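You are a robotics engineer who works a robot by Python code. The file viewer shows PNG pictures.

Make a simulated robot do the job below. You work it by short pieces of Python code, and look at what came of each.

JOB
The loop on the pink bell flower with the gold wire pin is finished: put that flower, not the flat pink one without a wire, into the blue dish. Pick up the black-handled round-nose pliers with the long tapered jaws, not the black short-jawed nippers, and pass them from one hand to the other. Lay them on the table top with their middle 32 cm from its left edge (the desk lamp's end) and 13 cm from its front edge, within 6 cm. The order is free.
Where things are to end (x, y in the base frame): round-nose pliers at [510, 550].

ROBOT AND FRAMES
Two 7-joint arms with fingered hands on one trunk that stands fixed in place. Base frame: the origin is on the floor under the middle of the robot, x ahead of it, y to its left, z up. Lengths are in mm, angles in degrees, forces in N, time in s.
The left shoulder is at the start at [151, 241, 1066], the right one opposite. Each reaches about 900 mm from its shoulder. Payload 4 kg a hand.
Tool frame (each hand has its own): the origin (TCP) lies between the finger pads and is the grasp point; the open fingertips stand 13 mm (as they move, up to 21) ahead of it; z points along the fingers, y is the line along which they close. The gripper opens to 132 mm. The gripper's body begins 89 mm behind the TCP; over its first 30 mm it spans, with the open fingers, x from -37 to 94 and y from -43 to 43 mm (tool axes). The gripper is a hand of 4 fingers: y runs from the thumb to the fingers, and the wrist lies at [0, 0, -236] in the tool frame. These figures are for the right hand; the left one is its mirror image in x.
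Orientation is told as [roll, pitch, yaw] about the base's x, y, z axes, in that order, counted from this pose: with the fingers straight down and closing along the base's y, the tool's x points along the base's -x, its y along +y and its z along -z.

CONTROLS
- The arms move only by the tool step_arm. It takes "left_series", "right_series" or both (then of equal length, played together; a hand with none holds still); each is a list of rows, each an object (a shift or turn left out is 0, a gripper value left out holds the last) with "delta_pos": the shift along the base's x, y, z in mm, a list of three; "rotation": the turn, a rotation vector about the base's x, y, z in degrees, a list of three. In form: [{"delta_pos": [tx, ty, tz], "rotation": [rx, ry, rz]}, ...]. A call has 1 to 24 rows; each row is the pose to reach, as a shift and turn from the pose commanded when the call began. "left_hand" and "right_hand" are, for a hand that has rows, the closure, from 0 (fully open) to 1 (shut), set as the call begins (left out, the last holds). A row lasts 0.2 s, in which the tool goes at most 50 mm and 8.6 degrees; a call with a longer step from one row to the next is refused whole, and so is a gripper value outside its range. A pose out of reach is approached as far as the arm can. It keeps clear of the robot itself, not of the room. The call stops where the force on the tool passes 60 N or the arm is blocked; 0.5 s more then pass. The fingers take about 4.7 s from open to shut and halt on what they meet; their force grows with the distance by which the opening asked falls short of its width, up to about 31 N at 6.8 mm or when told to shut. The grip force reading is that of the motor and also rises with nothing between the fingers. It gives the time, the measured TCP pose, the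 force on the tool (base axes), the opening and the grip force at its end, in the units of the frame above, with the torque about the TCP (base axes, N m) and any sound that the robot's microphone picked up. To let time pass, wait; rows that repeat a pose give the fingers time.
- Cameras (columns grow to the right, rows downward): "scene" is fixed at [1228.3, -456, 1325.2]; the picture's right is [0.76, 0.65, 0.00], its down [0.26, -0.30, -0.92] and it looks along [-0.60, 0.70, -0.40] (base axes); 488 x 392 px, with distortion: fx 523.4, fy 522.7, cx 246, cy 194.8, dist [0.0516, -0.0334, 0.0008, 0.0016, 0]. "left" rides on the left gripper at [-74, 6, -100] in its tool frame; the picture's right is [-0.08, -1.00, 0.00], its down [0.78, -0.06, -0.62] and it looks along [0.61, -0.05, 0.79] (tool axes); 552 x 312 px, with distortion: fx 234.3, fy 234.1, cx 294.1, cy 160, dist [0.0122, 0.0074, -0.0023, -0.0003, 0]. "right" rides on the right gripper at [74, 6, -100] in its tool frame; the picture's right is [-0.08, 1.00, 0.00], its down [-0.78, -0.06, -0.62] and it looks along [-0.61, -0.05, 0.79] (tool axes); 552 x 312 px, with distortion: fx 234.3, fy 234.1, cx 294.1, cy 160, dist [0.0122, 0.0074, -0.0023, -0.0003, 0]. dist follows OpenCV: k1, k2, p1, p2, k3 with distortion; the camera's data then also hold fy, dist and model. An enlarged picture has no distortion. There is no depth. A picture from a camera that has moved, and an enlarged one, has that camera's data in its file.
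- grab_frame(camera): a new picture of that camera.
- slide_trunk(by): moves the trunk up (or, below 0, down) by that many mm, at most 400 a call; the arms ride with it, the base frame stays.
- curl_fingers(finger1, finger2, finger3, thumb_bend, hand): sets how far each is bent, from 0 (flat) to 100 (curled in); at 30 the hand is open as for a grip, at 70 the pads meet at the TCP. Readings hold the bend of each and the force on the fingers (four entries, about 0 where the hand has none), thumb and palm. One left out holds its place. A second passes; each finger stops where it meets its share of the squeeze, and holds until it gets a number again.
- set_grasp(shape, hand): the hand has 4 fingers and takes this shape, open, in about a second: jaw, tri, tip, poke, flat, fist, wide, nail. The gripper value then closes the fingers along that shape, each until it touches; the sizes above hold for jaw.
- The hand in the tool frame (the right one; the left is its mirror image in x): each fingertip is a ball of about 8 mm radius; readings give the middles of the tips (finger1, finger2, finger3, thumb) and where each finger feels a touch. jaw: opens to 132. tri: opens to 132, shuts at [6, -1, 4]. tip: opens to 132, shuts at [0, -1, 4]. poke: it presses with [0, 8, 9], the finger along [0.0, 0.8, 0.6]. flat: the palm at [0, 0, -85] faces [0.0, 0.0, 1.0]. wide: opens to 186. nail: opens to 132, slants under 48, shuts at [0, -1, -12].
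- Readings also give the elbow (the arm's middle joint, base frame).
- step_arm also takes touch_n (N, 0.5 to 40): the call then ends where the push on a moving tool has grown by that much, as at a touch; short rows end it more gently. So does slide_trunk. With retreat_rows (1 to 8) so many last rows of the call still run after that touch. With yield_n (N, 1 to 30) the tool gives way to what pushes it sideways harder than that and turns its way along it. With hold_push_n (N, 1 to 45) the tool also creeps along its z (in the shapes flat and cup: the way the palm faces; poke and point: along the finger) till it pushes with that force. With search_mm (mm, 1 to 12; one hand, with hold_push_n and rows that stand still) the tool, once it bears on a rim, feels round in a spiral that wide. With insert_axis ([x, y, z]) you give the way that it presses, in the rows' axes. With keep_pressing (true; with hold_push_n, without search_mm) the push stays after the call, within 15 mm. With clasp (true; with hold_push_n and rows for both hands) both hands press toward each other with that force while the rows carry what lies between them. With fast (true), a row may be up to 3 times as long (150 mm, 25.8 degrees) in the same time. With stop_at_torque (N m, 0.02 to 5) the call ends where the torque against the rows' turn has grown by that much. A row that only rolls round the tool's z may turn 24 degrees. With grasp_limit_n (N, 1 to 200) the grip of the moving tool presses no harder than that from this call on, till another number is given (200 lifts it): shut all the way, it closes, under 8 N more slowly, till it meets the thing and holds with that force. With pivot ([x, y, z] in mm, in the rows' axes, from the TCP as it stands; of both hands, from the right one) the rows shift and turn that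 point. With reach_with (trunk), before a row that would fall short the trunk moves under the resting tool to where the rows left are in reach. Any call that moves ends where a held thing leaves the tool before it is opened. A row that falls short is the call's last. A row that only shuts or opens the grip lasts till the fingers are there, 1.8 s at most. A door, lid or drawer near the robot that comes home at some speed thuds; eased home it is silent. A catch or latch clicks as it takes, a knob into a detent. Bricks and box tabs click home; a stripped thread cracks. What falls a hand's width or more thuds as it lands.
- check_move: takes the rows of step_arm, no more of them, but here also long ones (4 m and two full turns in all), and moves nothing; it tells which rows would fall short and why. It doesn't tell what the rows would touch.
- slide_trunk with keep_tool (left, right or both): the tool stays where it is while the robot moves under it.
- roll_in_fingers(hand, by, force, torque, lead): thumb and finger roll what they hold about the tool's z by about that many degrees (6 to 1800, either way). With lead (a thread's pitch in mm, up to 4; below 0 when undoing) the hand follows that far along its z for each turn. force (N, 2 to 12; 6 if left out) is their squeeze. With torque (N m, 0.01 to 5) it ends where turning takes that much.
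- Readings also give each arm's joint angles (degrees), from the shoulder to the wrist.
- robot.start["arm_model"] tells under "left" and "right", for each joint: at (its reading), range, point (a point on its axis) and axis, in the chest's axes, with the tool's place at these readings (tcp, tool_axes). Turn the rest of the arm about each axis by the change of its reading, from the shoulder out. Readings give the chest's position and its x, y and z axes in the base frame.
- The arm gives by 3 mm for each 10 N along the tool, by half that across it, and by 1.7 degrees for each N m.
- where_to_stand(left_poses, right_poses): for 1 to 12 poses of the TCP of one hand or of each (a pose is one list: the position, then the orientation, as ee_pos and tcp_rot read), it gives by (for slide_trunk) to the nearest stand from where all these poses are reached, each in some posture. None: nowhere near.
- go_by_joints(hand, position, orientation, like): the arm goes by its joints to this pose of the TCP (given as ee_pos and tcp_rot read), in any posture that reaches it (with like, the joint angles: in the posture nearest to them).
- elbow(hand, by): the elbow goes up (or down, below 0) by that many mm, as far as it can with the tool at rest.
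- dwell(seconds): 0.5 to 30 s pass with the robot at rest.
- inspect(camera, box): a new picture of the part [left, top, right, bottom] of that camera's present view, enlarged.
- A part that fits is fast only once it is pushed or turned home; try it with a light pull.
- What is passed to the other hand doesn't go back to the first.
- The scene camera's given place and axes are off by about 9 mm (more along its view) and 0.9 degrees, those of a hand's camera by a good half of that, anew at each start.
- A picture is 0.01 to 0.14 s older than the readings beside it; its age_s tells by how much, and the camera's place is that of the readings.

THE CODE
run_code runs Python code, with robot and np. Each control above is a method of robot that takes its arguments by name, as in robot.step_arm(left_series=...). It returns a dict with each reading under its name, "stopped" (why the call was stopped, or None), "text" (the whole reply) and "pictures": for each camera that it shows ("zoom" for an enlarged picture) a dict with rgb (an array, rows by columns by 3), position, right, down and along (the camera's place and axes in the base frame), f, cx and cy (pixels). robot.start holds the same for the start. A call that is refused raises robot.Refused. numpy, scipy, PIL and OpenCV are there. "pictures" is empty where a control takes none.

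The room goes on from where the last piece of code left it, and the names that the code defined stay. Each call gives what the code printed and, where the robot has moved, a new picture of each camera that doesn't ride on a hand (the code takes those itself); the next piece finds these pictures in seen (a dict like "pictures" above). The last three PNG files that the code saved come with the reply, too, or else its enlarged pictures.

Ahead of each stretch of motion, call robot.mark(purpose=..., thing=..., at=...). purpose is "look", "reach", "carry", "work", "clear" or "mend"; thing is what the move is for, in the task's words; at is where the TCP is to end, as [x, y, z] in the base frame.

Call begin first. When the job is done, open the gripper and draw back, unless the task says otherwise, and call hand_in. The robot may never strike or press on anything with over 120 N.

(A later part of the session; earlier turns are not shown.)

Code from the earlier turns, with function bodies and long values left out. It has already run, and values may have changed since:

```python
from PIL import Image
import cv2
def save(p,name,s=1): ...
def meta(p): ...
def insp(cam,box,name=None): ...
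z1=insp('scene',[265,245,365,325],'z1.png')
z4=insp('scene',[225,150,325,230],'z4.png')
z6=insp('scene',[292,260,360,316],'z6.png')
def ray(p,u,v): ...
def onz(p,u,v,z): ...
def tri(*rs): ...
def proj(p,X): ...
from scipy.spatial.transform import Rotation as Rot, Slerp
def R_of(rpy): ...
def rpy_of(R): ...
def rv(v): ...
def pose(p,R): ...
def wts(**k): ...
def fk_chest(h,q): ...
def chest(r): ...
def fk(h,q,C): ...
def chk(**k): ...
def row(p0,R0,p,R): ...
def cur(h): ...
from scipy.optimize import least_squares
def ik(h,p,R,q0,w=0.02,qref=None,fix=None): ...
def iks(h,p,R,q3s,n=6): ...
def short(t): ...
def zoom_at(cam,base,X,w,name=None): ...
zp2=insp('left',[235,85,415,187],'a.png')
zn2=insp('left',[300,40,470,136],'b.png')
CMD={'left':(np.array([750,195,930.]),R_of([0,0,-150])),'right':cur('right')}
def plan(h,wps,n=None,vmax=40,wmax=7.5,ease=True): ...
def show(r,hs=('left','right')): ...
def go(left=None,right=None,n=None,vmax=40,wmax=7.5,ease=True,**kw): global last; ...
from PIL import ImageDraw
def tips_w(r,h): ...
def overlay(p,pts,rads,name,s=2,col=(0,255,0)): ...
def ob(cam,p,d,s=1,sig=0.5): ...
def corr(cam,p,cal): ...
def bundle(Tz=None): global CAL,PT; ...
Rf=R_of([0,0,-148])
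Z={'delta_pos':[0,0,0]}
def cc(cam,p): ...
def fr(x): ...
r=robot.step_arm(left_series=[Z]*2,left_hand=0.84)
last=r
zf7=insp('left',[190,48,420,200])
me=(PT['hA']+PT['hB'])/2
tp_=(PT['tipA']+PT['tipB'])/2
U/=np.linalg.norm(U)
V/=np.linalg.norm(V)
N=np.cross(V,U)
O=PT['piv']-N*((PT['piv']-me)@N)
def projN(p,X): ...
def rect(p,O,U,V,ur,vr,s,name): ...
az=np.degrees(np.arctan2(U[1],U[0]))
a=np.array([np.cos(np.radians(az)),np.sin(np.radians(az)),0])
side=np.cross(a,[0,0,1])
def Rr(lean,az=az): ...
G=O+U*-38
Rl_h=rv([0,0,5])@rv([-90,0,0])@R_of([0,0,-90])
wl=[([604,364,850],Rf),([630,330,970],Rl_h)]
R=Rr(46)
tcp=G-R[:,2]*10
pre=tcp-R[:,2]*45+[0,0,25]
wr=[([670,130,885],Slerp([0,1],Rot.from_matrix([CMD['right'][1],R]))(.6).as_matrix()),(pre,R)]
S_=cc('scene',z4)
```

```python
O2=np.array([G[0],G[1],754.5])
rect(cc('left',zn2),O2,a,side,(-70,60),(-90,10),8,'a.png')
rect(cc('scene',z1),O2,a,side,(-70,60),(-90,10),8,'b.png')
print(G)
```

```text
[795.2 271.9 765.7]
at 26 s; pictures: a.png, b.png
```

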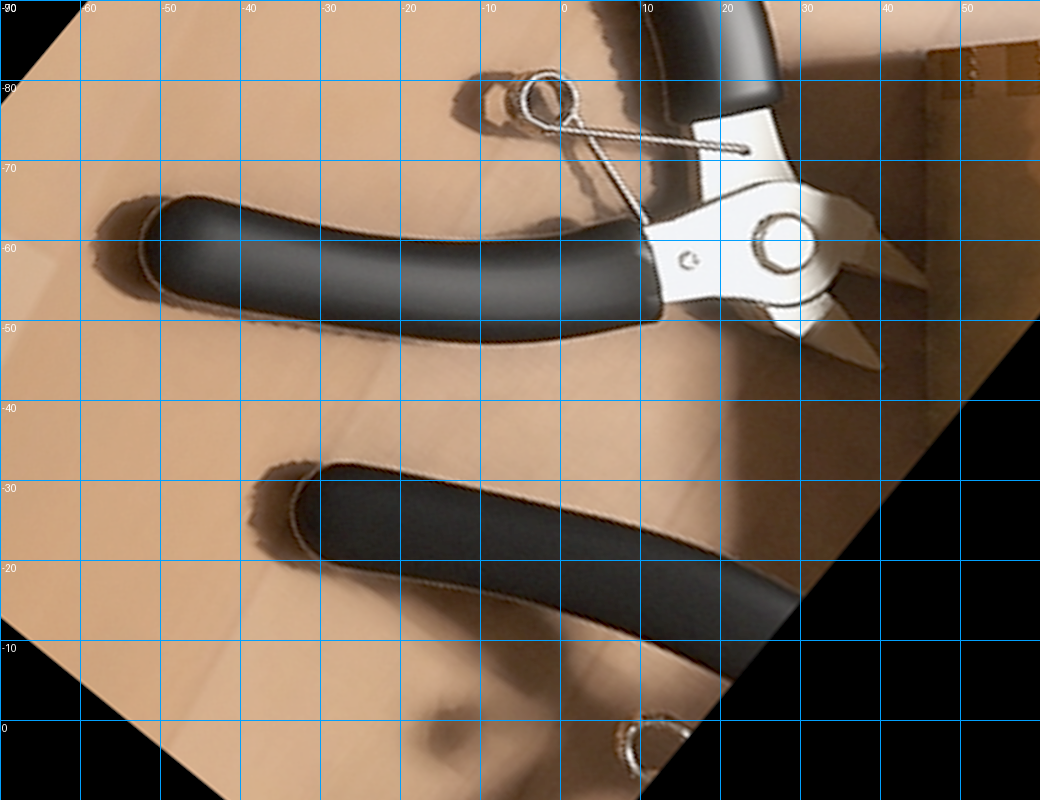

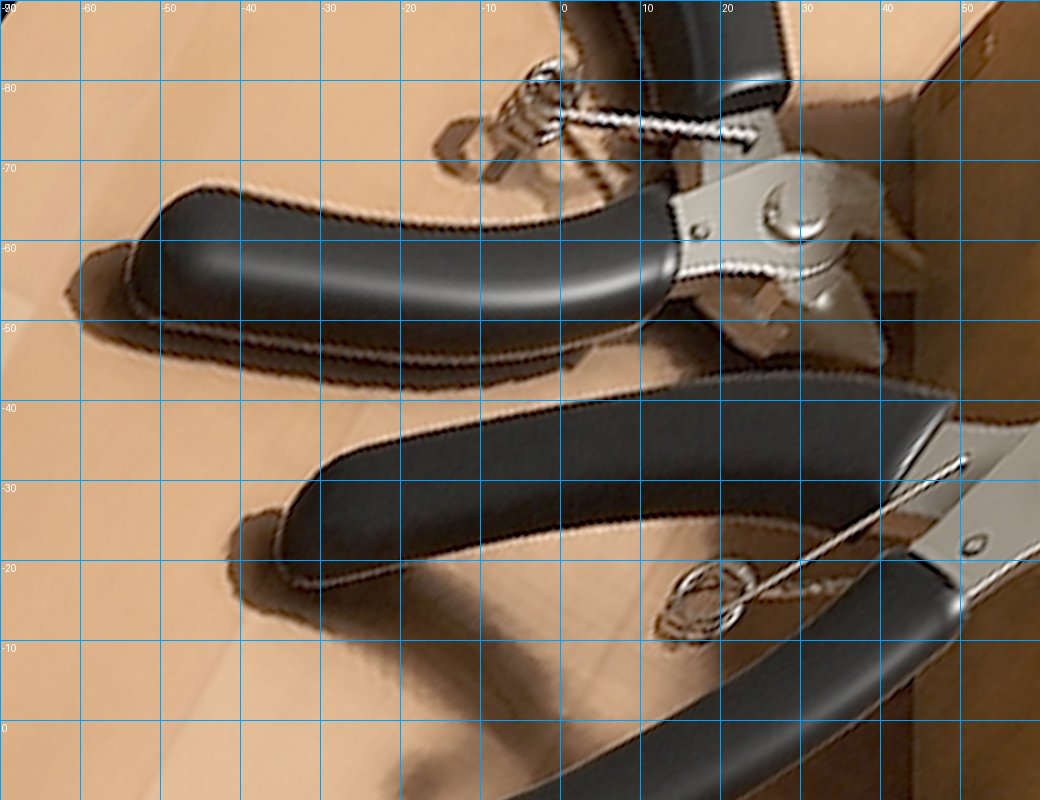

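```python
robot.mark(purpose='reach',thing='black-handled round-nose pliers',at=[793,265,773])
r=robot.set_grasp(shape='tip',hand='right');last=r;show(r,['right'])
r=go(left=wl,right=wr,n=20,right_hand=0.505)
robot.mark(purpose='reach',thing='black-handled round-nose pliers',at=[793,265,773])
R2=robot.grab_frame(camera='right')['pictures']['right'];st5=last
overlay(cc('right',R2),[PT[k] for k in ('hA','hB','piv','tipA','tipB','coil','npiv')]+list(tips_w(last,'right')),[6,6,1,1,1,1,1,8.3,8.3,8.3,10],'r.png')
```

```text
t 26.7 stopped None
right {'ee_pos': [534.5, 45.4, 887.4], 'tcp_rot': [0.1, 0.1, -0.1], 'force': [0.5, 0.2, 0.5], 'wrist_torque': [0.01, 0.02, 0.04], 'finger_gap': 132.0, 'gripper_force': 0.0, 'shape': 'tip', 'bend': [4.0, 30.0, 4.0, 25.0], 'finger forces': [0.0, 0.0, 0.0, 0.1, 0.1, 0.1], 'fingertips': [[23.5, 98.2, -9.1], [-0.6, 73.5, 5.4], [-22.7, 99.8, -9.7], [0.1, -75.5, 4.3]], 'joint angles': [170.0, 7.9, 72.7, 103.6, -51.3, -73.1, -6.5], 'elbow': [478.7, -257.9, 1194.5]}
t 31.2 stopped None
left {'ee_pos': [629.1, 333.2, 968.3], 'tcp_rot': [178.9, -89.9, 96.1], 'force': [-0.7, -0.4, -0.4], 'wrist_torque': [0.06, 0.0, 0.02], 'finger_gap': 20.7, 'gripper_force': 0.0, 'shape': 'nail', 'bend': [1.0, 69.0, 1.0, 53.0], 'finger forces': [0.0, 0.1, 0.1, 0.0, 0.0, 0.1], 'fingertips': [[-23.6, 101.6, -12.1], [-0.3, 19.2, -10.1], [23.0, 103.7, -11.7], [-0.4, -20.3, -12.8]], 'joint angles': [141.4, 81.1, 74.2, 88.2, 2.8, -78.3, -3.6], 'elbow': [292.4, 578.0, 986.9]}
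right {'ee_pos': [783.6, 232.2, 826.7], 'tcp_rot': [0.3, 46.1, -105.3], 'force': [0.2, 0.1, -0.4], 'wrist_torque': [0.01, -0.02, 0.01], 'finger_gap': 65.7, 'gripper_force': 0.1, 'shape': 'tip', 'bend': [1.0, 50.0, 1.0, 51.0], 'finger forces': [0.1, 0.1, 0.0, 0.0, 0.1, 0.0], 'fingertips': [[23.2, 102.0, -12.3], [-0.3, 39.4, 5.8], [-22.8, 101.9, -12.1], [0.1, -41.8, 4.9]], 'joint angles': [139.0, -5.2, 73.4, 55.0, -52.0, -38.6, 62.2], 'elbow': [545.4, -180.0, 1027.2]}
["left joints allow a turn about the tool's z of: [170.0, -180.0]", "right joints allow a turn about the tool's z of: [140.0, -240.0]"]
at 31 s; pictures: scene, r.png
```

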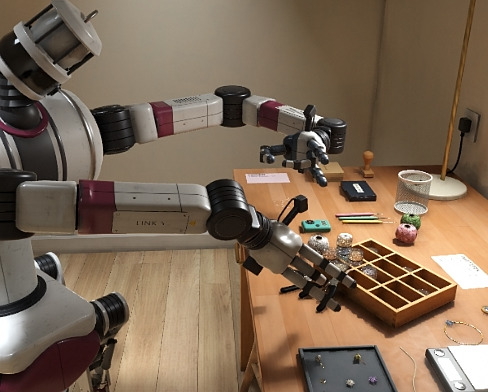

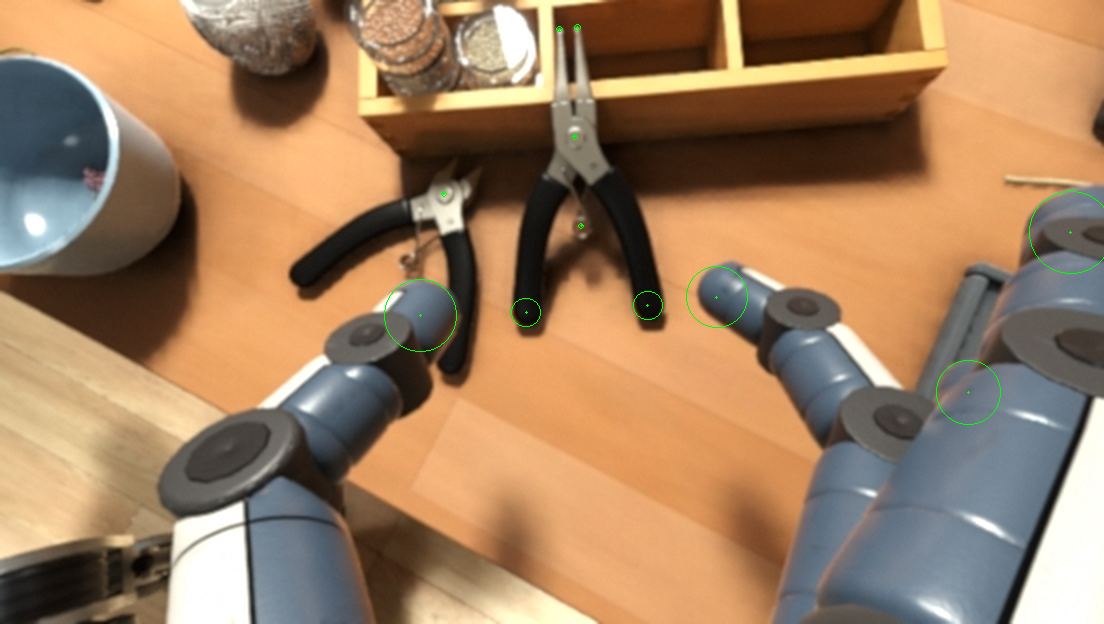

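```python
def toolplane(p,h,st,u,v,x):
    P=np.array(st[h+'_ee_pos']);R=R_of(st[h+'_tcp_rot']);o,d=ray(p,u,v);o=R.T@(o-P);d=R.T@d
    return o+d*(x-o[0])/d[0]
c2=cc('right',R2)
for nm,(u,v),x in (('th tip',(420,315),0),('th dip',(366,335),11),('th pip',(228,452),13),('f tip',(728,292),0),('f dip',(803,307),9),('f pip',(897,420),10)):
    print(nm,toolplane(c2,'right',st5,u/2,v/2,x))
zq=insp('right',[150,0,440,200]);save(zq,'a.png',2)
for lean in (44,45,46,47):
  for u in (-38,-35):
    R=Rr(lean);tcp=O+U*u-N*1+V*1.5-R[:,2]*6
    print(lean,u,tcp,short(chk(right_series=[row(*CMD['right'],tcp,R)])))
```

```text
th tip [  0.  -42.1   5.1]
th dip [ 11.  -44.8 -16.4]
th pip [ 13.  -55.2 -48.9]
f tip [ 0.  42.7  7.4]
f dip [  9.   53.8 -12.7]
f pip [ 10.   57.3 -46. ]
44 -38 [795.7 267.9 769.1] right hand would fall short: row 1 (row 1: the arm would meet the robot's body; short by 7.0 mm and 0.0 degrees; no clear posture reaches the last pose from here; it does
44 -35 [796.4 270.5 770.2] right hand would fall short: row 1 (row 1: the arm would meet the robot's body; short by 12.0 mm and 0.0 degrees; no clear posture reaches the last pose from here; it doe
45 -38 [795.6 267.8 769. ] every row is in reach
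45 -35 [796.4 270.5 770.2] right hand would fall short: row 1 (row 1: the arm would meet the robot's body; short by 7.0 mm and 0.0 degrees; no clear posture reaches the last pose from here; it does
46 -38 [795.6 267.7 768.9] every row is in reach
46 -35 [796.4 270.4 770.1] every row is in reach
47 -38 [795.6 267.7 768.8] every row is in reach
47 -35 [796.3 270.3 770. ] every row is in reach
at 31 s; pictures: scene, a.png
```

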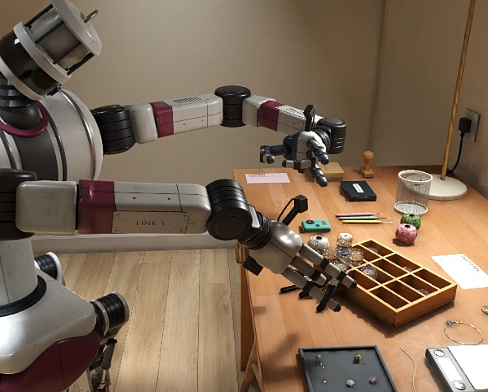

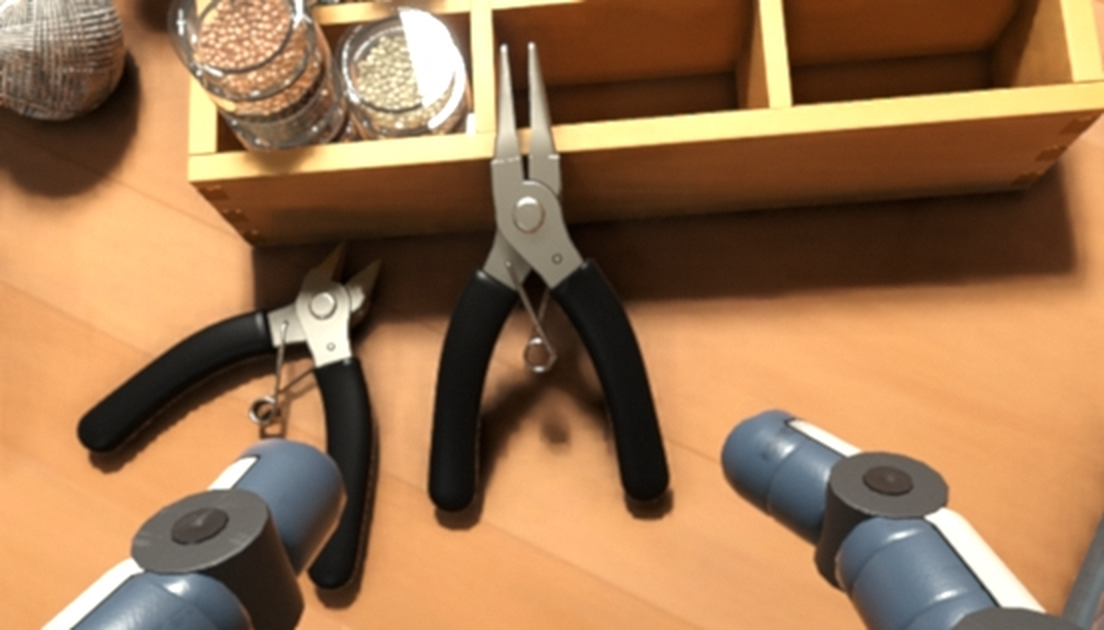

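```python
Rg=Rr(46.5);tcp=O+U*-37-N*1+V*1.8-Rg[:,2]*6
robot.mark(purpose='reach',thing='black-handled round-nose pliers',at=[float(x) for x in tcp.round()])
r=go(right=[(tcp+N*22+[0,0,1],Rg),(tcp+[0,0,1],Rg)],n=8)
print(tcp)
def inpl(X): return (np.array(X)-O)@np.array([U,V,N]).T
print(inpl(tips_w(last,'right')),tips_w(last,'right'))
zq=insp('right',[150,20,440,220]);save(zq,'a.png',2)
zs=insp('scene',[275,245,375,325],'b.png')
```

```text
t 33.3 stopped None
right {'ee_pos': [795.7, 266.8, 768.2], 'tcp_rot': [0.1, 46.4, -105.6], 'force': [0.5, 0.0, 0.2], 'wrist_torque': [-0.03, 0.02, -0.02], 'finger_gap': 65.6, 'gripper_force': 0.0, 'shape': 'tip', 'bend': [1.0, 50.0, 1.0, 51.0], 'finger forces': [0.0, 0.0, 0.1, 0.1, 0.3, 0.0], 'fingertips': [[23.2, 102.0, -12.3], [-0.3, 39.4, 5.8], [-22.8, 101.9, -12.1], [0.1, -41.8, 4.9]], 'joint angles': [130.3, -14.4, 73.4, 39.4, -50.5, -38.8, 54.1], 'elbow': [535.3, -128.9, 974.7]}
["right joints allow a turn about the tool's z of: [20.0, -230.0]"]
[796.1 268.5 769.3]
[[-24.5 103.8  24.7]
 [-39.2  41.2  -1.2]
 [-66.7 103.8   6.4]
 [-39.6 -40.   -0.3]] [[895.8 246.1 793.6]
 [834.7 260.  764. ]
 [887.2 215.7 760.2]
 [756.4 281.6 764.8]]
at 33 s; pictures: scene, a.png, b.png
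```

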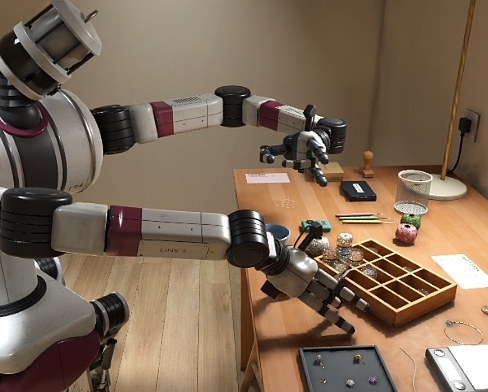

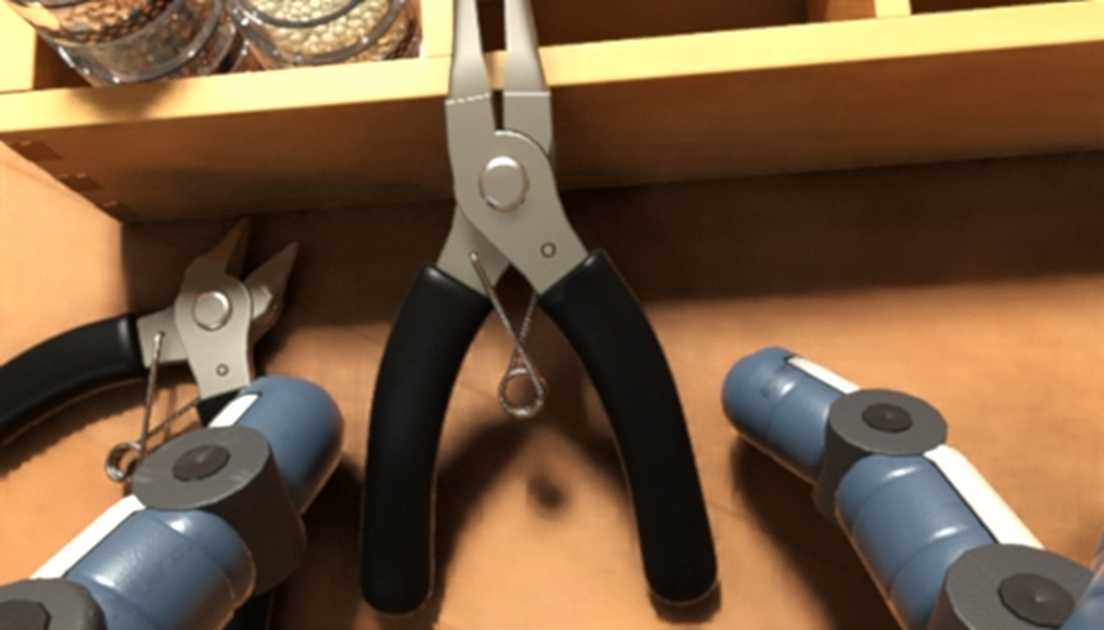

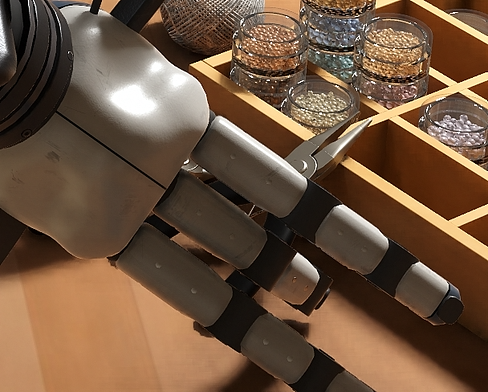

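```python
r=robot.step_arm(right_series=[Z]*3,right_hand=1,grasp_limit_n=16);last=r;show(r,['right'])
print(inpl(tips_w(last,'right')))
zq=insp('right',[150,0,440,220]);save(zq,'a.png',2)
```

```text
t 35.2 stopped None
right {'ee_pos': [795.6, 267.8, 769.2], 'tcp_rot': [0.8, 46.5, -105.1], 'force': [0.2, -0.2, 3.2], 'mean force': [0.29, -0.28, 0.51], 'wrist_torque': [-0.17, -0.28, -0.04], 'finger_gap': 17.0, 'gripper_force': 16.2, 'shape': 'tip', 'bend': [16.0, 74.0, 10.0, 65.0], 'finger forces': [0.0, 0.0, 2.9, 0.1, 0.0, 0.0], 'fingertips': [[22.8, 89.5, -0.7], [-0.1, 1.7, -2.0], [-23.7, 93.7, -4.5], [0.3, -12.0, -1.2]], 'touch': [None, None, [-28.0, 92.7, -0.2], None], 'joint angles': [130.6, -14.4, 73.2, 39.7, -50.8, -38.5, 54.4], 'elbow': [533.6, -129.0, 981.2]}
["right joints allow a turn about the tool's z of: [20.0, -230.0]", 'heard: thud']
[[-18.8  90.7  15.2]
 [-41.    3.2   6.6]
 [-63.   95.4   0.3]
 [-40.4 -10.5   5.9]]
at 35 s; pictures: scene, a.png
```

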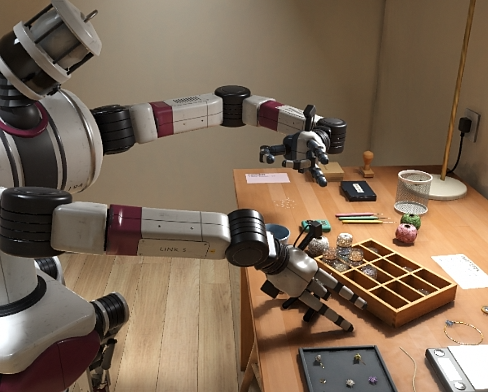

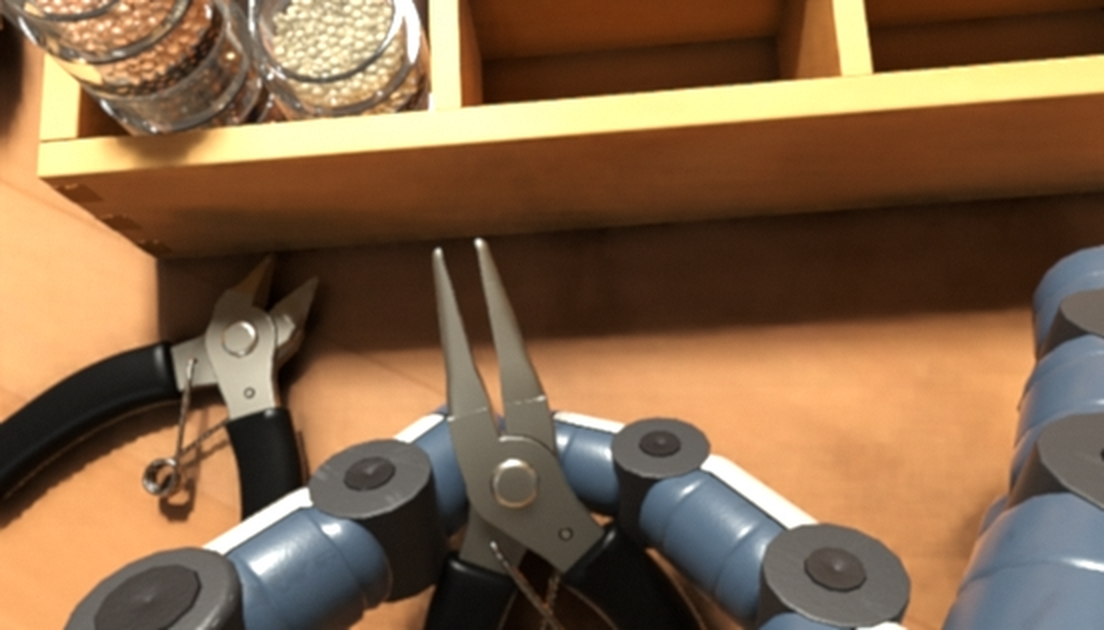

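```python
st6=last
R3=robot.grab_frame(camera='right')['pictures']['right'];save(R3,'r.png',2)
zs6=insp('scene',[275,265,360,333]);save(zs6,'b.png',2)
L6=robot.grab_frame(camera='left')['pictures']['left'];save(L6,'l.png',2)
zq6=zq
```

```text
at 35 s; pictures: r.png, b.png, l.png
```

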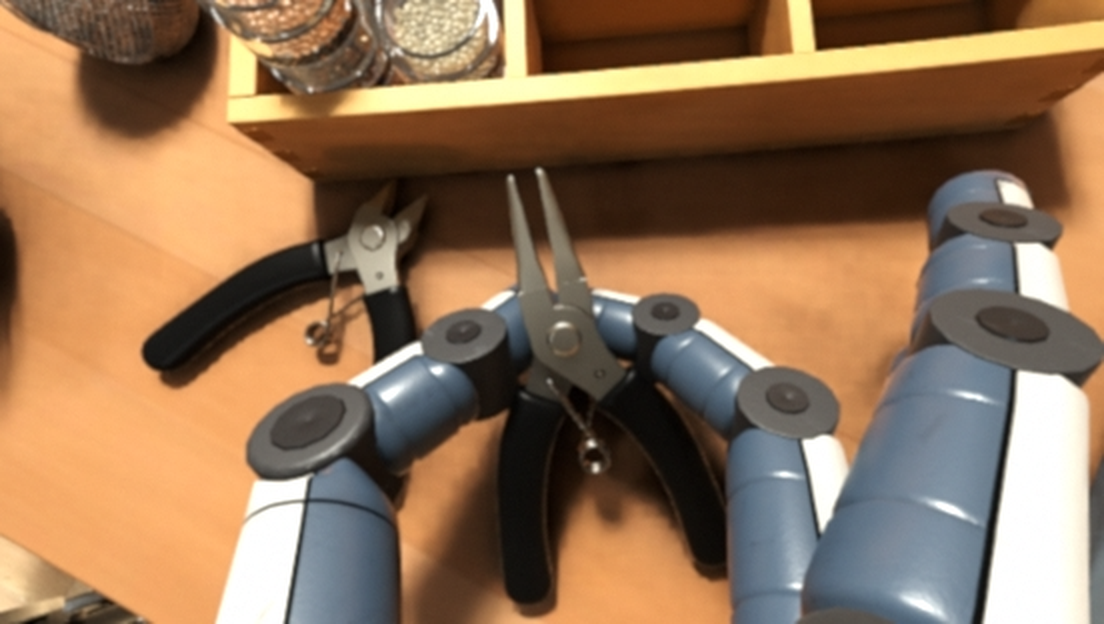

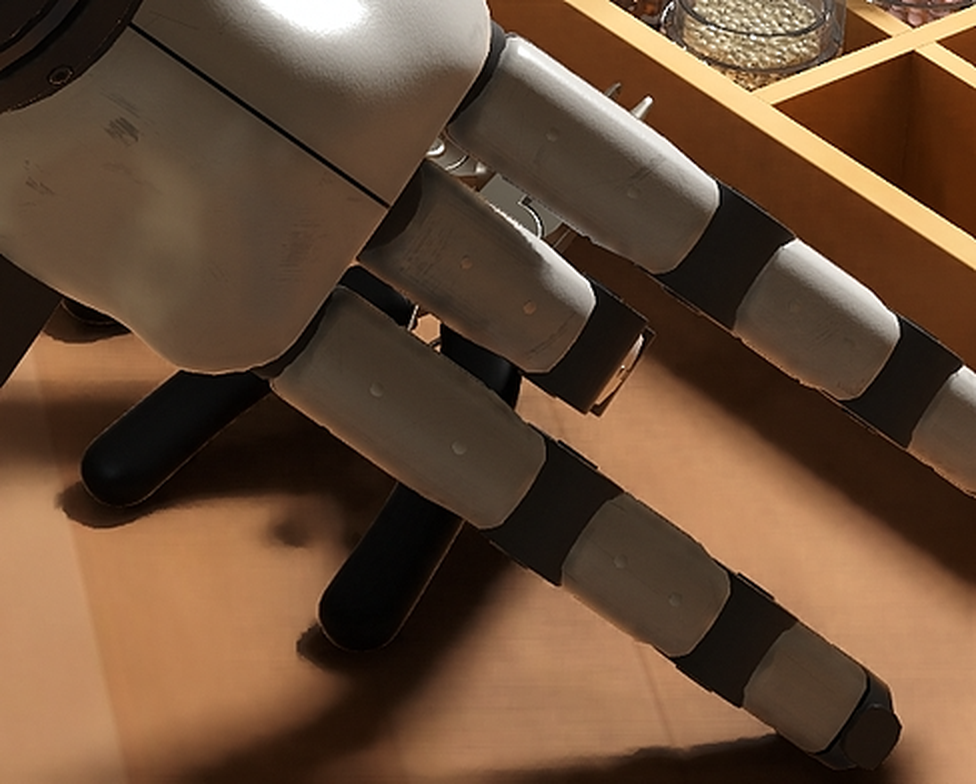

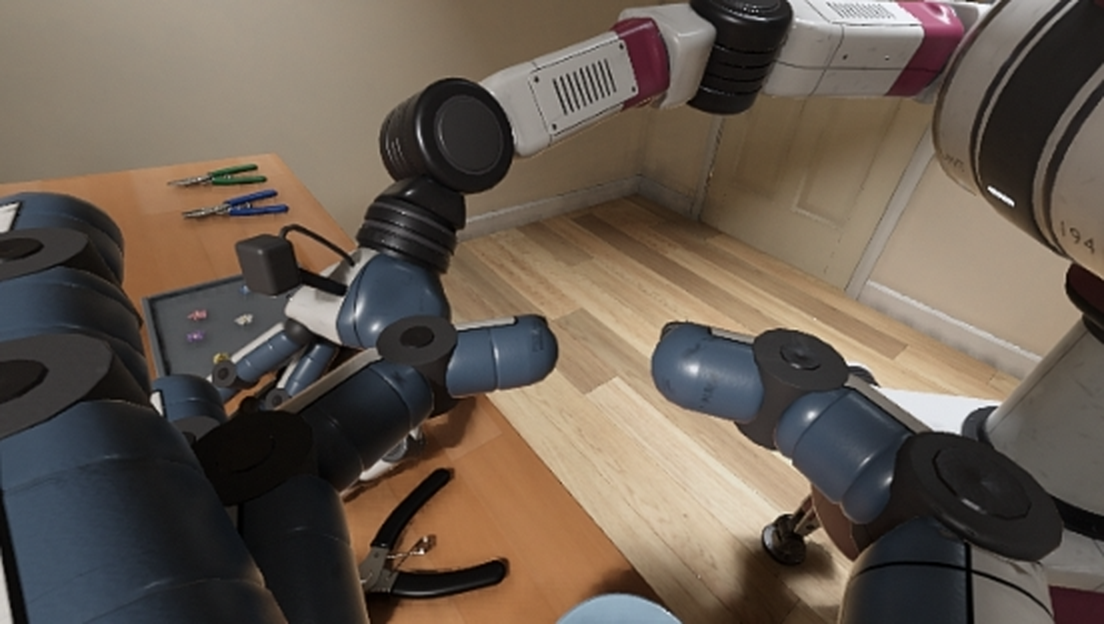

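```python
g=robot.grab_frame(camera='right');print(g['text'])
MODEL={'hA':(-67.5,-25.8,0),'hB':(-67.5,25.8,0),'tipA':(36.7,-3.2,0),'tipB':(36.7,3.2,0),'piv':(0,0,3.4),'riv':(-10.3,6.2,2.9),'spr':(-10.1,-6.2,.4),'coil':(-32.9,0,.7)}
def fitpl(obs,O0,M0):
    def f(x):
        M=rv(x[3:])@M0;e=[]
        for p,k,(u,v),sig in obs:
            X=x[:3]+M@(np.array(MODEL[k] if isinstance(k,str) else k));o,d=ray(p,u,v);w=X-o;e.append((w-d*(w@d))/sig)
        return np.concatenate(e)
    s=least_squares(f,np.r_[O0,0,0,0]);print('res',np.linalg.norm(s.fun.reshape(-1,3),axis=1))
    return s.x[:3],rv(s.x[3:])@M0
def mk(p,d,s=2,sig=1): return [(p,k,(u/s,v/s),sig) for k,(u,v) in d.items()]
M0=np.array([U,V,N]).T
obs=mk(cc('right',zq6),{'tipA':(438,252),'tipB':(480,243),'piv':(513,482),'riv':(566,534),'spr':(493,545)})+mk(cc('right',R3),{'hA':(528,582),'coil':(594,457)})+mk(cc('scene',zs6),{'hA':(115,474),'hB':(356,616),'tipA':(617,86),'tipB':(649,100)})
O1,M1=fitpl(obs,O,M0);print(O1,M1.round(3).T.tolist())
P,R=cur('right')
print('in tool',R.T@(O1-P),(R.T@M1).T.round(3).tolist())
for k in MODEL: X=O1+M1@np.array(MODEL[k]);print(k,X,R.T@(X-P))
c3=cc('right',R3)
for nm,(u,v),x in (('th dip',(462,331),11),('th pip',(308,420),13),('f dip',(666,311),9),('f pip',(788,397),10),('f1 dip',(1003,217),32),('f1 pip',(1012,324),33)):
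    print(nm,toolplane(c3,'right',st6,u/2,v/2,x))
zl6=insp('left',[130,170,290,270]);save(zl6,'l.png',2)
```

```text
taken
res [0.3 0.2 0.8 0.6 0.5 0.6 0.7 1.  0.7 0.8 0.6]
[792.6 263.1 781.8] [[0.108, 0.899, 0.424], [0.992, -0.127, 0.018], [-0.07, -0.419, 0.905]]
in tool [  5.5  -1.5 -12.6] [[0.925, -0.135, 0.356], [0.106, 0.989, 0.1], [0.366, 0.054, -0.929]]
hA [759.8 205.7 752.7] [-59.7 -17.9 -39.2]
hB [810.9 199.1 753.6] [-54.2  33.2 -34.1]
tipA [793.4 296.5 797.3] [39.1 -9.6  0.2]
tipB [799.7 295.7 797.4] [39.8 -3.3  0.8]
piv [792.4 261.7 784.9] [  6.7  -1.3 -15.7]
riv [797.4 251.8 780.2] [ -2.3   6.2 -18.3]
spr [785.3 254.6 777.8] [ -4.4  -6.2 -17.2]
coil [789.  233.2 768.5] [-24.7   3.  -24.9]
th dip [ 11.  -23.5 -15.1]
th pip [ 13.  -45.3 -40.8]
f dip [ 9.  22.5 -9.6]
f pip [ 10.   40.6 -38.3]
f1 dip [ 32.   79.5 -18.7]
f1 pip [ 33.   61.  -48.3]
at 35 s; pictures: l.png
```

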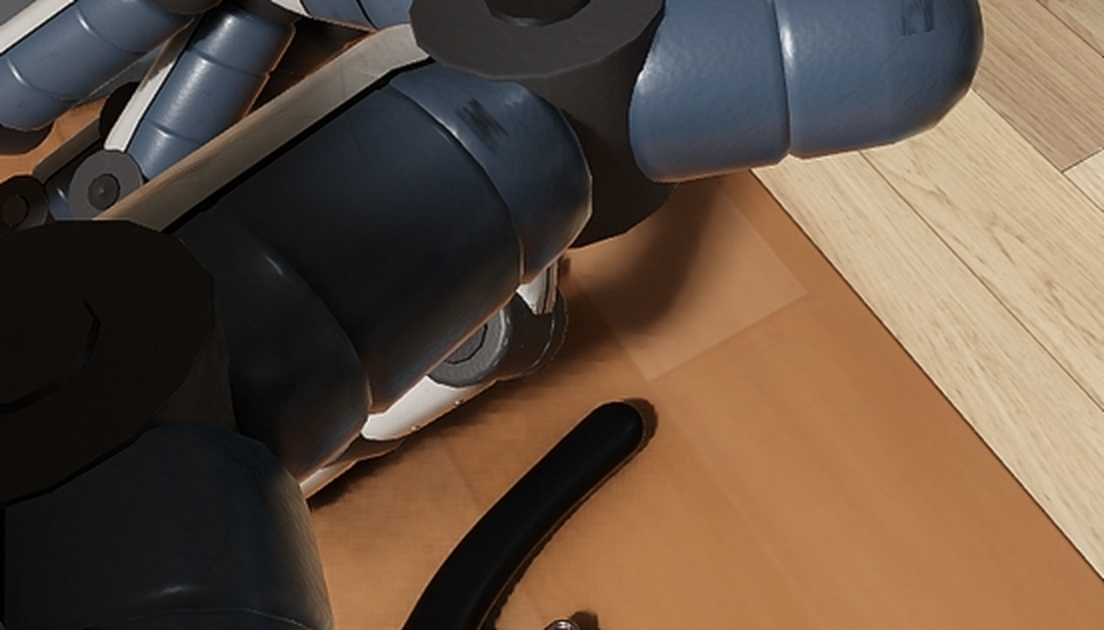

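```python
robot.mark(purpose='mend',thing='black-handled round-nose pliers',at=[796,268,769])
r=robot.dwell(seconds=0.5);last=r;show(r,['right'])
zq7=insp('right',[190,100,390,240]);save(zq7,'a.png',2)
```

```text
t 35.7 stopped None
right {'ee_pos': [795.9, 267.6, 769.5], 'tcp_rot': [1.0, 46.4, -104.9], 'force': [1.6, -1.0, 3.9], 'mean force': [0.5, -0.64, 3.36], 'wrist_torque': [-0.14, -0.34, -0.01], 'finger_gap': 9.6, 'gripper_force': 16.3, 'shape': 'tip', 'bend': [22.0, 74.0, 13.0, 67.0], 'finger forces': [0.0, 0.1, 3.8, 0.1, 0.1, 0.0], 'fingertips': [[23.2, 83.2, 1.9], [-0.3, 1.7, -0.1], [-23.5, 90.8, -3.1], [-0.5, -10.2, 1.3]], 'touch': [None, None, [-26.2, 90.5, 0.9], None], 'joint angles': [130.7, -14.3, 73.0, 39.8, -50.9, -38.4, 54.5], 'elbow': [533.6, -129.0, 981.2]}
at 36 s; pictures: scene, a.png
```

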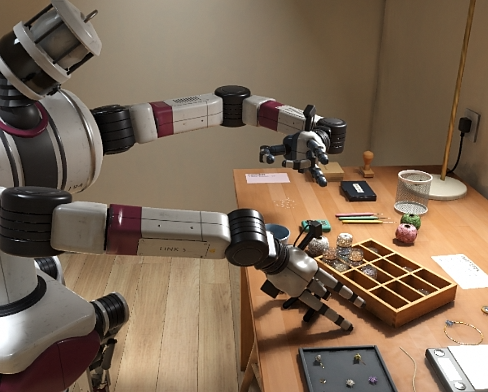

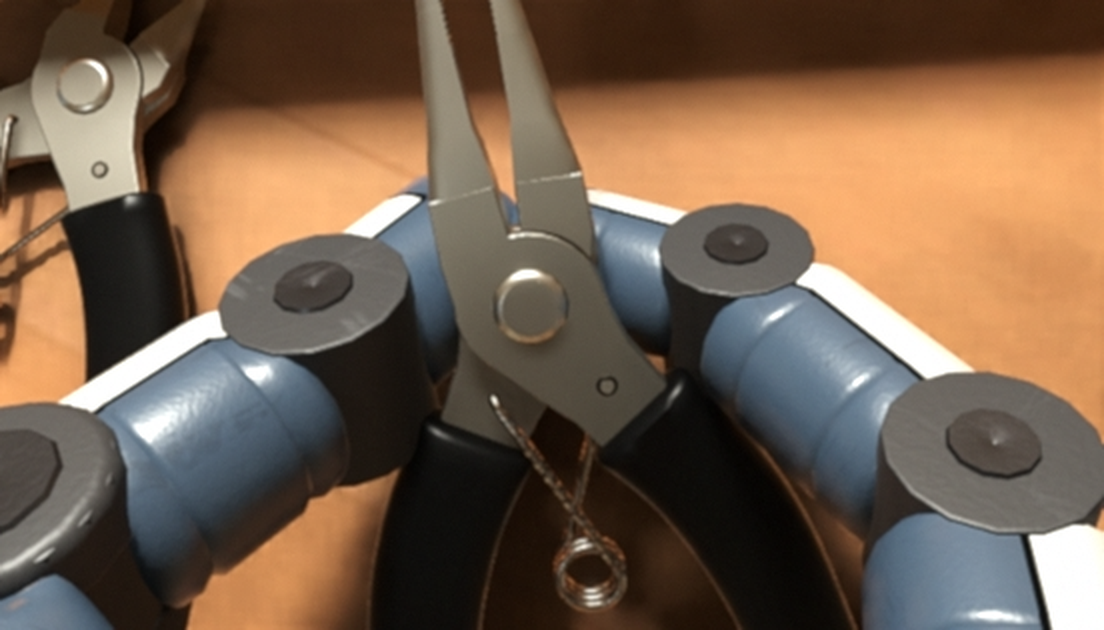

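```python
r=robot.step_arm(right_series=[Z]*2,right_hand=0.7,grasp_limit_n=5);last=r;show(r,['right'])
st7=last
R4=robot.grab_frame(camera='right')['pictures']['right'];save(R4,'r.png',2)
zs7=insp('scene',[275,265,360,333]);save(zs7,'b.png',2)
zq8=insp('right',[170,85,400,312]);save(zq8,'a.png',2)
```

```text
t 37.1 stopped None
right {'ee_pos': [793.9, 267.7, 768.8], 'tcp_rot': [0.1, 46.5, -105.5], 'force': [0.7, -0.4, 0.5], 'mean force': [0.27, -0.28, 1.27], 'wrist_torque': [0.0, 0.02, 0.0], 'finger_gap': 39.7, 'gripper_force': 0.0, 'shape': 'tip', 'bend': [1.0, 58.0, 1.0, 58.0], 'finger forces': [0.0, 0.1, 0.0, 0.1, 0.1, 0.0], 'fingertips': [[22.9, 102.2, -12.2], [0.2, 27.6, 5.6], [-22.9, 103.1, -13.5], [0.1, -29.6, 3.7]], 'joint angles': [130.4, -14.4, 73.4, 39.5, -50.5, -38.8, 54.2], 'elbow': [534.3, -129.5, 976.3]}
["right joints allow a turn about the tool's z of: [20.0, -230.0]"]
at 37 s; pictures: scene, r.png, b.png, a.png
```

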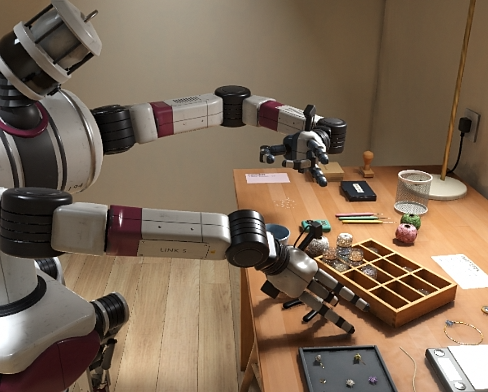

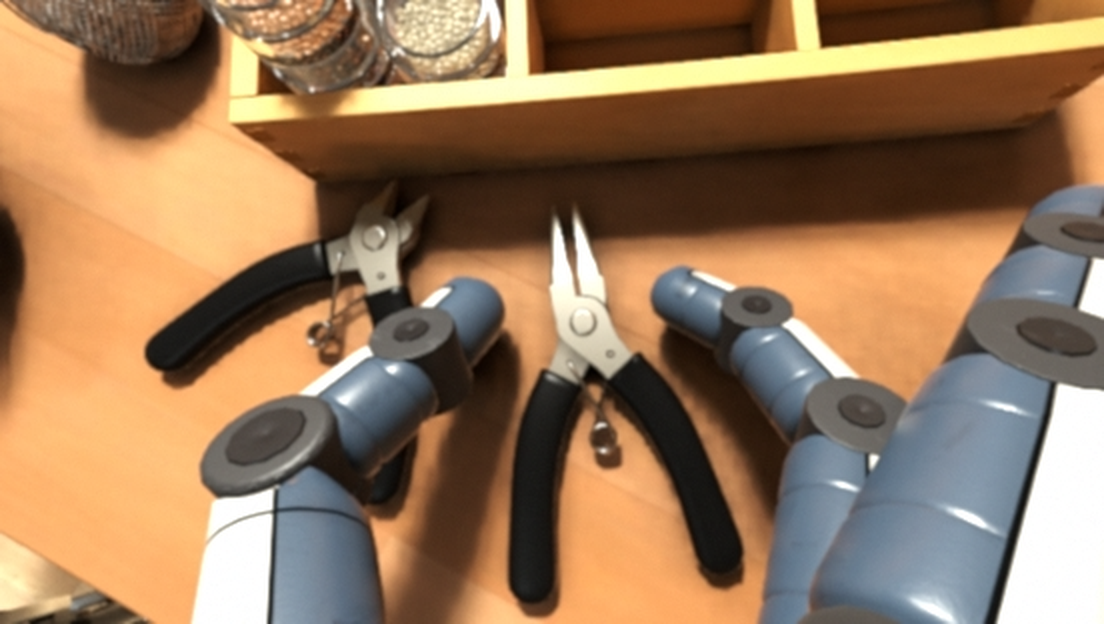

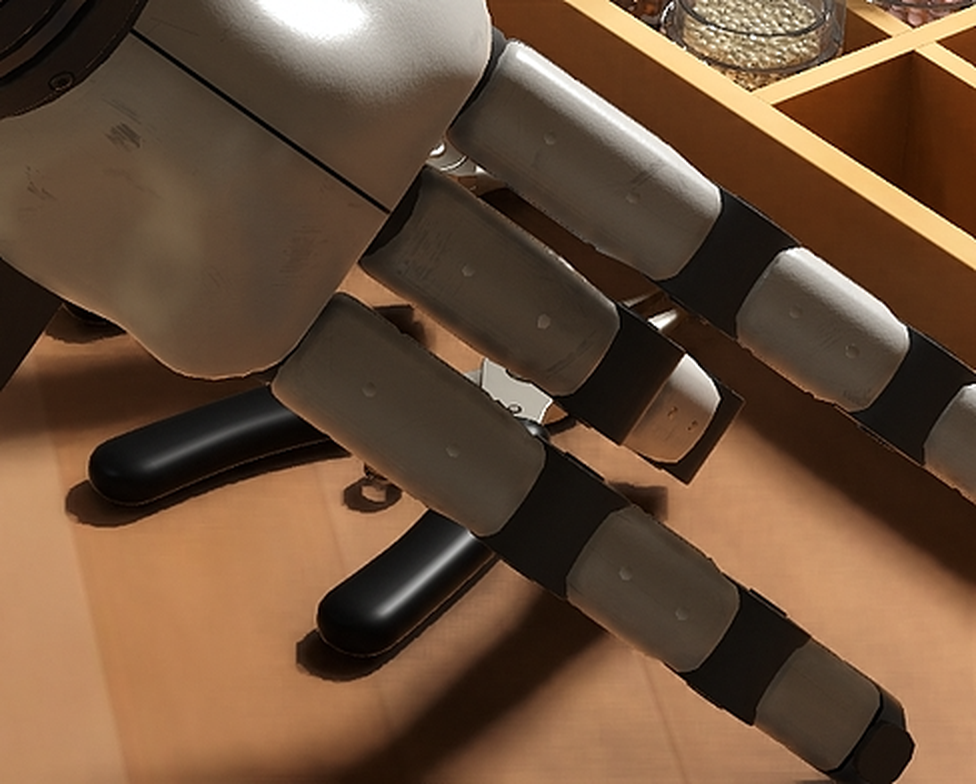

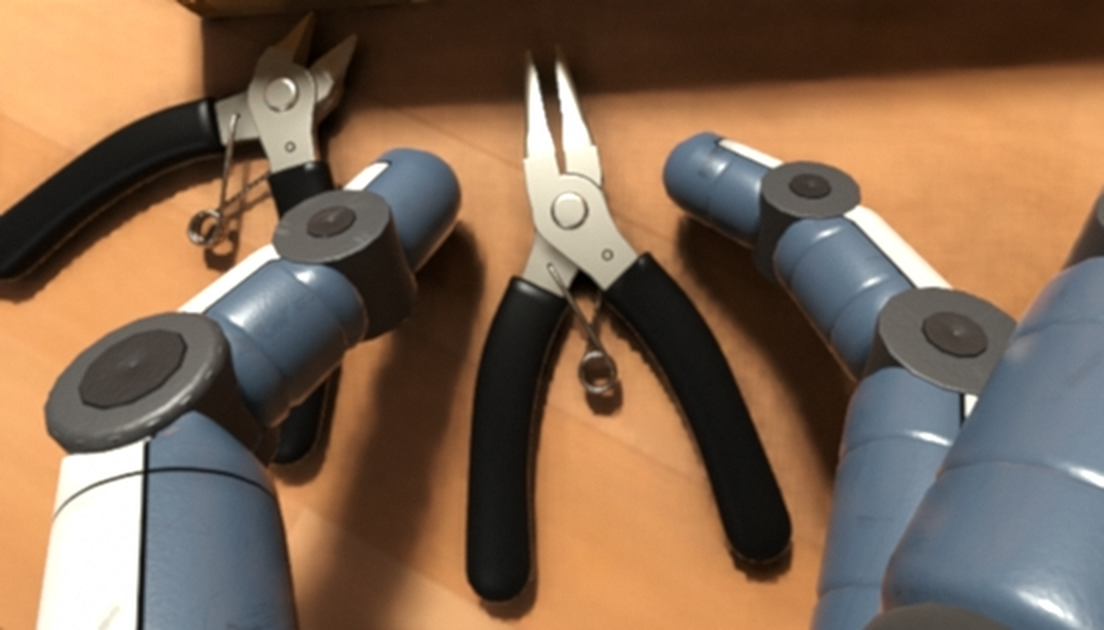

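```python
obs=mk(cc('right',zq8),{'tipA':(529,54),'tipB':(559,50),'piv':(569,211),'riv':(607,255),'spr':(551,266),'coil':(597,371),'hA':(497,572),'hB':(760,532)})+mk(cc('scene',zs7),{'hA':(124,473),'hB':(356,621)})
O1,M1=fitpl(obs,O1,M1);print(O1,M1.round(3).T.tolist())
for k in MODEL: print(k,O1+M1@np.array(MODEL[k]))
az1=np.degrees(np.arctan2(M1[1,0],M1[0,0]));print(az1)
for u in (-46,-52):
  for lean in (28,30,32,34,36,38):
    R=Rr(lean,az1);c=O1+M1[:,0]*u;c[2]=759.5;tcp=c-R[:,2]*5.5
    print(u,lean,tcp,tcp+R@[-23,102,-12],short(chk(right_series=[row(*CMD['right'],tcp,R)])))
```

```text
res [0.3 0.2 0.1 0.2 0.4 0.2 0.1 0.3 0.4 0.4]
[797.4 267.7 753.5] [[0.16, 0.987, -0.012], [0.987, -0.16, 0.01], [-0.008, 0.013, 1.0]]
hA [761.1 205.2 754. ]
hB [812.  197.  754.5]
tipA [800.1 304.5 753. ]
tipB [806.4 303.4 753.1]
piv [797.3 267.8 756.9]
riv [801.8 256.6 756.6]
spr [789.6 258.8 754. ]
coil [792.1 235.3 754.6]
80.78653831284522
-46 28 [789.6 219.8 764.4] [886.1 177.8 764.2] right hand would fall short: row 1 (row 1: the arm would meet the robot's body; short by 45.0 mm and 18.0 degrees; no clear posture reaches the last pose from here; it do
-46 30 [789.6 219.6 764.3] [886.1 177.7 763.2] right hand would fall short: row 1 (row 1: the arm would meet the robot's body; short by 41.0 mm and 15.0 degrees; no clear posture reaches the last pose from here; it do
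-46 32 [789.5 219.5 764.2] [886.1 177.6 762.2] right hand would fall short: row 1 (row 1: the arm would meet the robot's body; short by 36.0 mm and 11.0 degrees; no clear posture reaches the last pose from here; it do
-46 34 [789.5 219.3 764.1] [886.1 177.5 761.1] every row is in reach
-46 36 [789.5 219.1 763.9] [886.1 177.5 760.1] every row is in reach
-46 38 [789.5 219.  763.8] [886.1 177.5 759.1] every row is in reach
-52 28 [788.6 213.9 764.4] [885.2 171.9 764.2] right hand would fall short: row 1 (row 1: the arm would meet the robot's body; short by 46.0 mm and 16.0 degrees; no clear posture reaches the last pose from here; it do
-52 30 [788.6 213.7 764.3] [885.1 171.8 763.2] right hand would fall short: row 1 (row 1: the arm would meet the robot's body; short by 37.0 mm and 12.0 degrees; no clear posture reaches the last pose from here; it do
-52 32 [788.6 213.5 764.2] [885.1 171.7 762.2] every row is in reach
-52 34 [788.6 213.4 764.1] [885.1 171.6 761.1] every row is in reach
-52 36 [788.5 213.2 763.9] [885.1 171.6 760.1] every row is in reach
-52 38 [788.5 213.1 763.8] [885.1 171.5 759.1] every row is in reach
at 37 s; pictures: scene
```

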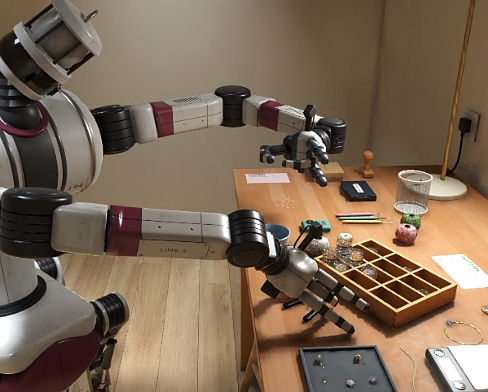

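```python
Rg=Rr(35.5,82);c=O1+M1[:,0]*-46;c[2]=759.5;tcp=c-Rg[:,2]*5.5
robot.mark(purpose='mend',thing='black-handled round-nose pliers',at=[float(x) for x in tcp.round()])
r=go(right=[([793,244,778],Rr(42,78)),(tcp+[0,.5,7],Rg)],n=7,right_hand=0.485)
r=go(right=[(tcp+[0,.5,-3],Rg)],n=6,ease=False,touch_n=2.5)
O,U,V,N=O1,*M1.T
print(inpl(tips_w(last,'right')),tips_w(last,'right'))
R4=robot.grab_frame(camera='right')['pictures']['right'];save(R4,'r.png',2)
zs7=insp('scene',[280,285,370,357]);save(zs7,'b.png',2)
```

```text
t 39.0 stopped None
right {'ee_pos': [789.3, 217.9, 769.7], 'tcp_rot': [0.0, 35.5, -97.8], 'force': [0.3, 0.3, 0.0], 'wrist_torque': [0.0, 0.02, -0.03], 'finger_gap': 67.3, 'gripper_force': 0.1, 'shape': 'tip', 'bend': [1.0, 50.0, 0.0, 49.0], 'finger forces': [0.1, 0.1, 0.0, 0.1, 0.0, 0.0], 'fingertips': [[22.9, 102.2, -12.2], [-0.1, 41.0, 4.6], [-23.0, 102.4, -12.1], [0.1, -43.7, 4.5]], 'joint angles': [133.0, -14.3, 72.6, 34.5, -48.5, -55.2, 46.0], 'elbow': [532.9, -126.7, 990.8]}
["right joints allow a turn about the tool's z of: [50.0, -220.0]"]
t 40.4 stopped stopped in row 5 (right hand): the force on the tool changed by as much as was asked; the commanded pose now lies on the row's line, as far along as the tool got
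right {'ee_pos': [789.3, 218.1, 764.7], 'tcp_rot': [0.0, 35.5, -97.8], 'force': [-0.4, 0.2, 0.8], 'wrist_torque': [-0.02, -0.06, 0.02], 'finger_gap': 68.1, 'gripper_force': 0.1, 'shape': 'tip', 'bend': [1.0, 50.0, 0.0, 49.0], 'finger forces': [0.0, 1.3, 0.0, 0.0, 0.1, 0.0], 'fingertips': [[22.9, 102.2, -12.2], [0.3, 42.7, 5.1], [-23.0, 102.4, -12.1], [0.1, -43.7, 4.5]], 'touch': [None, [-5.3, 42.8, 13.8], None, None], 'joint angles': [132.7, -14.3, 72.3, 34.4, -48.4, -54.9, 45.8], 'elbow': [532.8, -127.8, 991.4]}
["right joints allow a turn about the tool's z of: [40.0, -220.0]", "stopped in row 5 (right hand): the force on the tool changed by as much as was asked; the commanded pose now lies on the row's line, as far along as the tool got"]
[[-36.6 102.2  33. ]
 [-46.1  42.6   6.3]
 [-73.6 103.    5.8]
 [-48.8 -43.7   7.5]] [[892.1 215.7 787.9]
 [832.  215.5 760.7]
 [887.3 178.7 761.2]
 [746.4 226.7 761.1]]
at 40 s; pictures: scene, r.png, b.png
```

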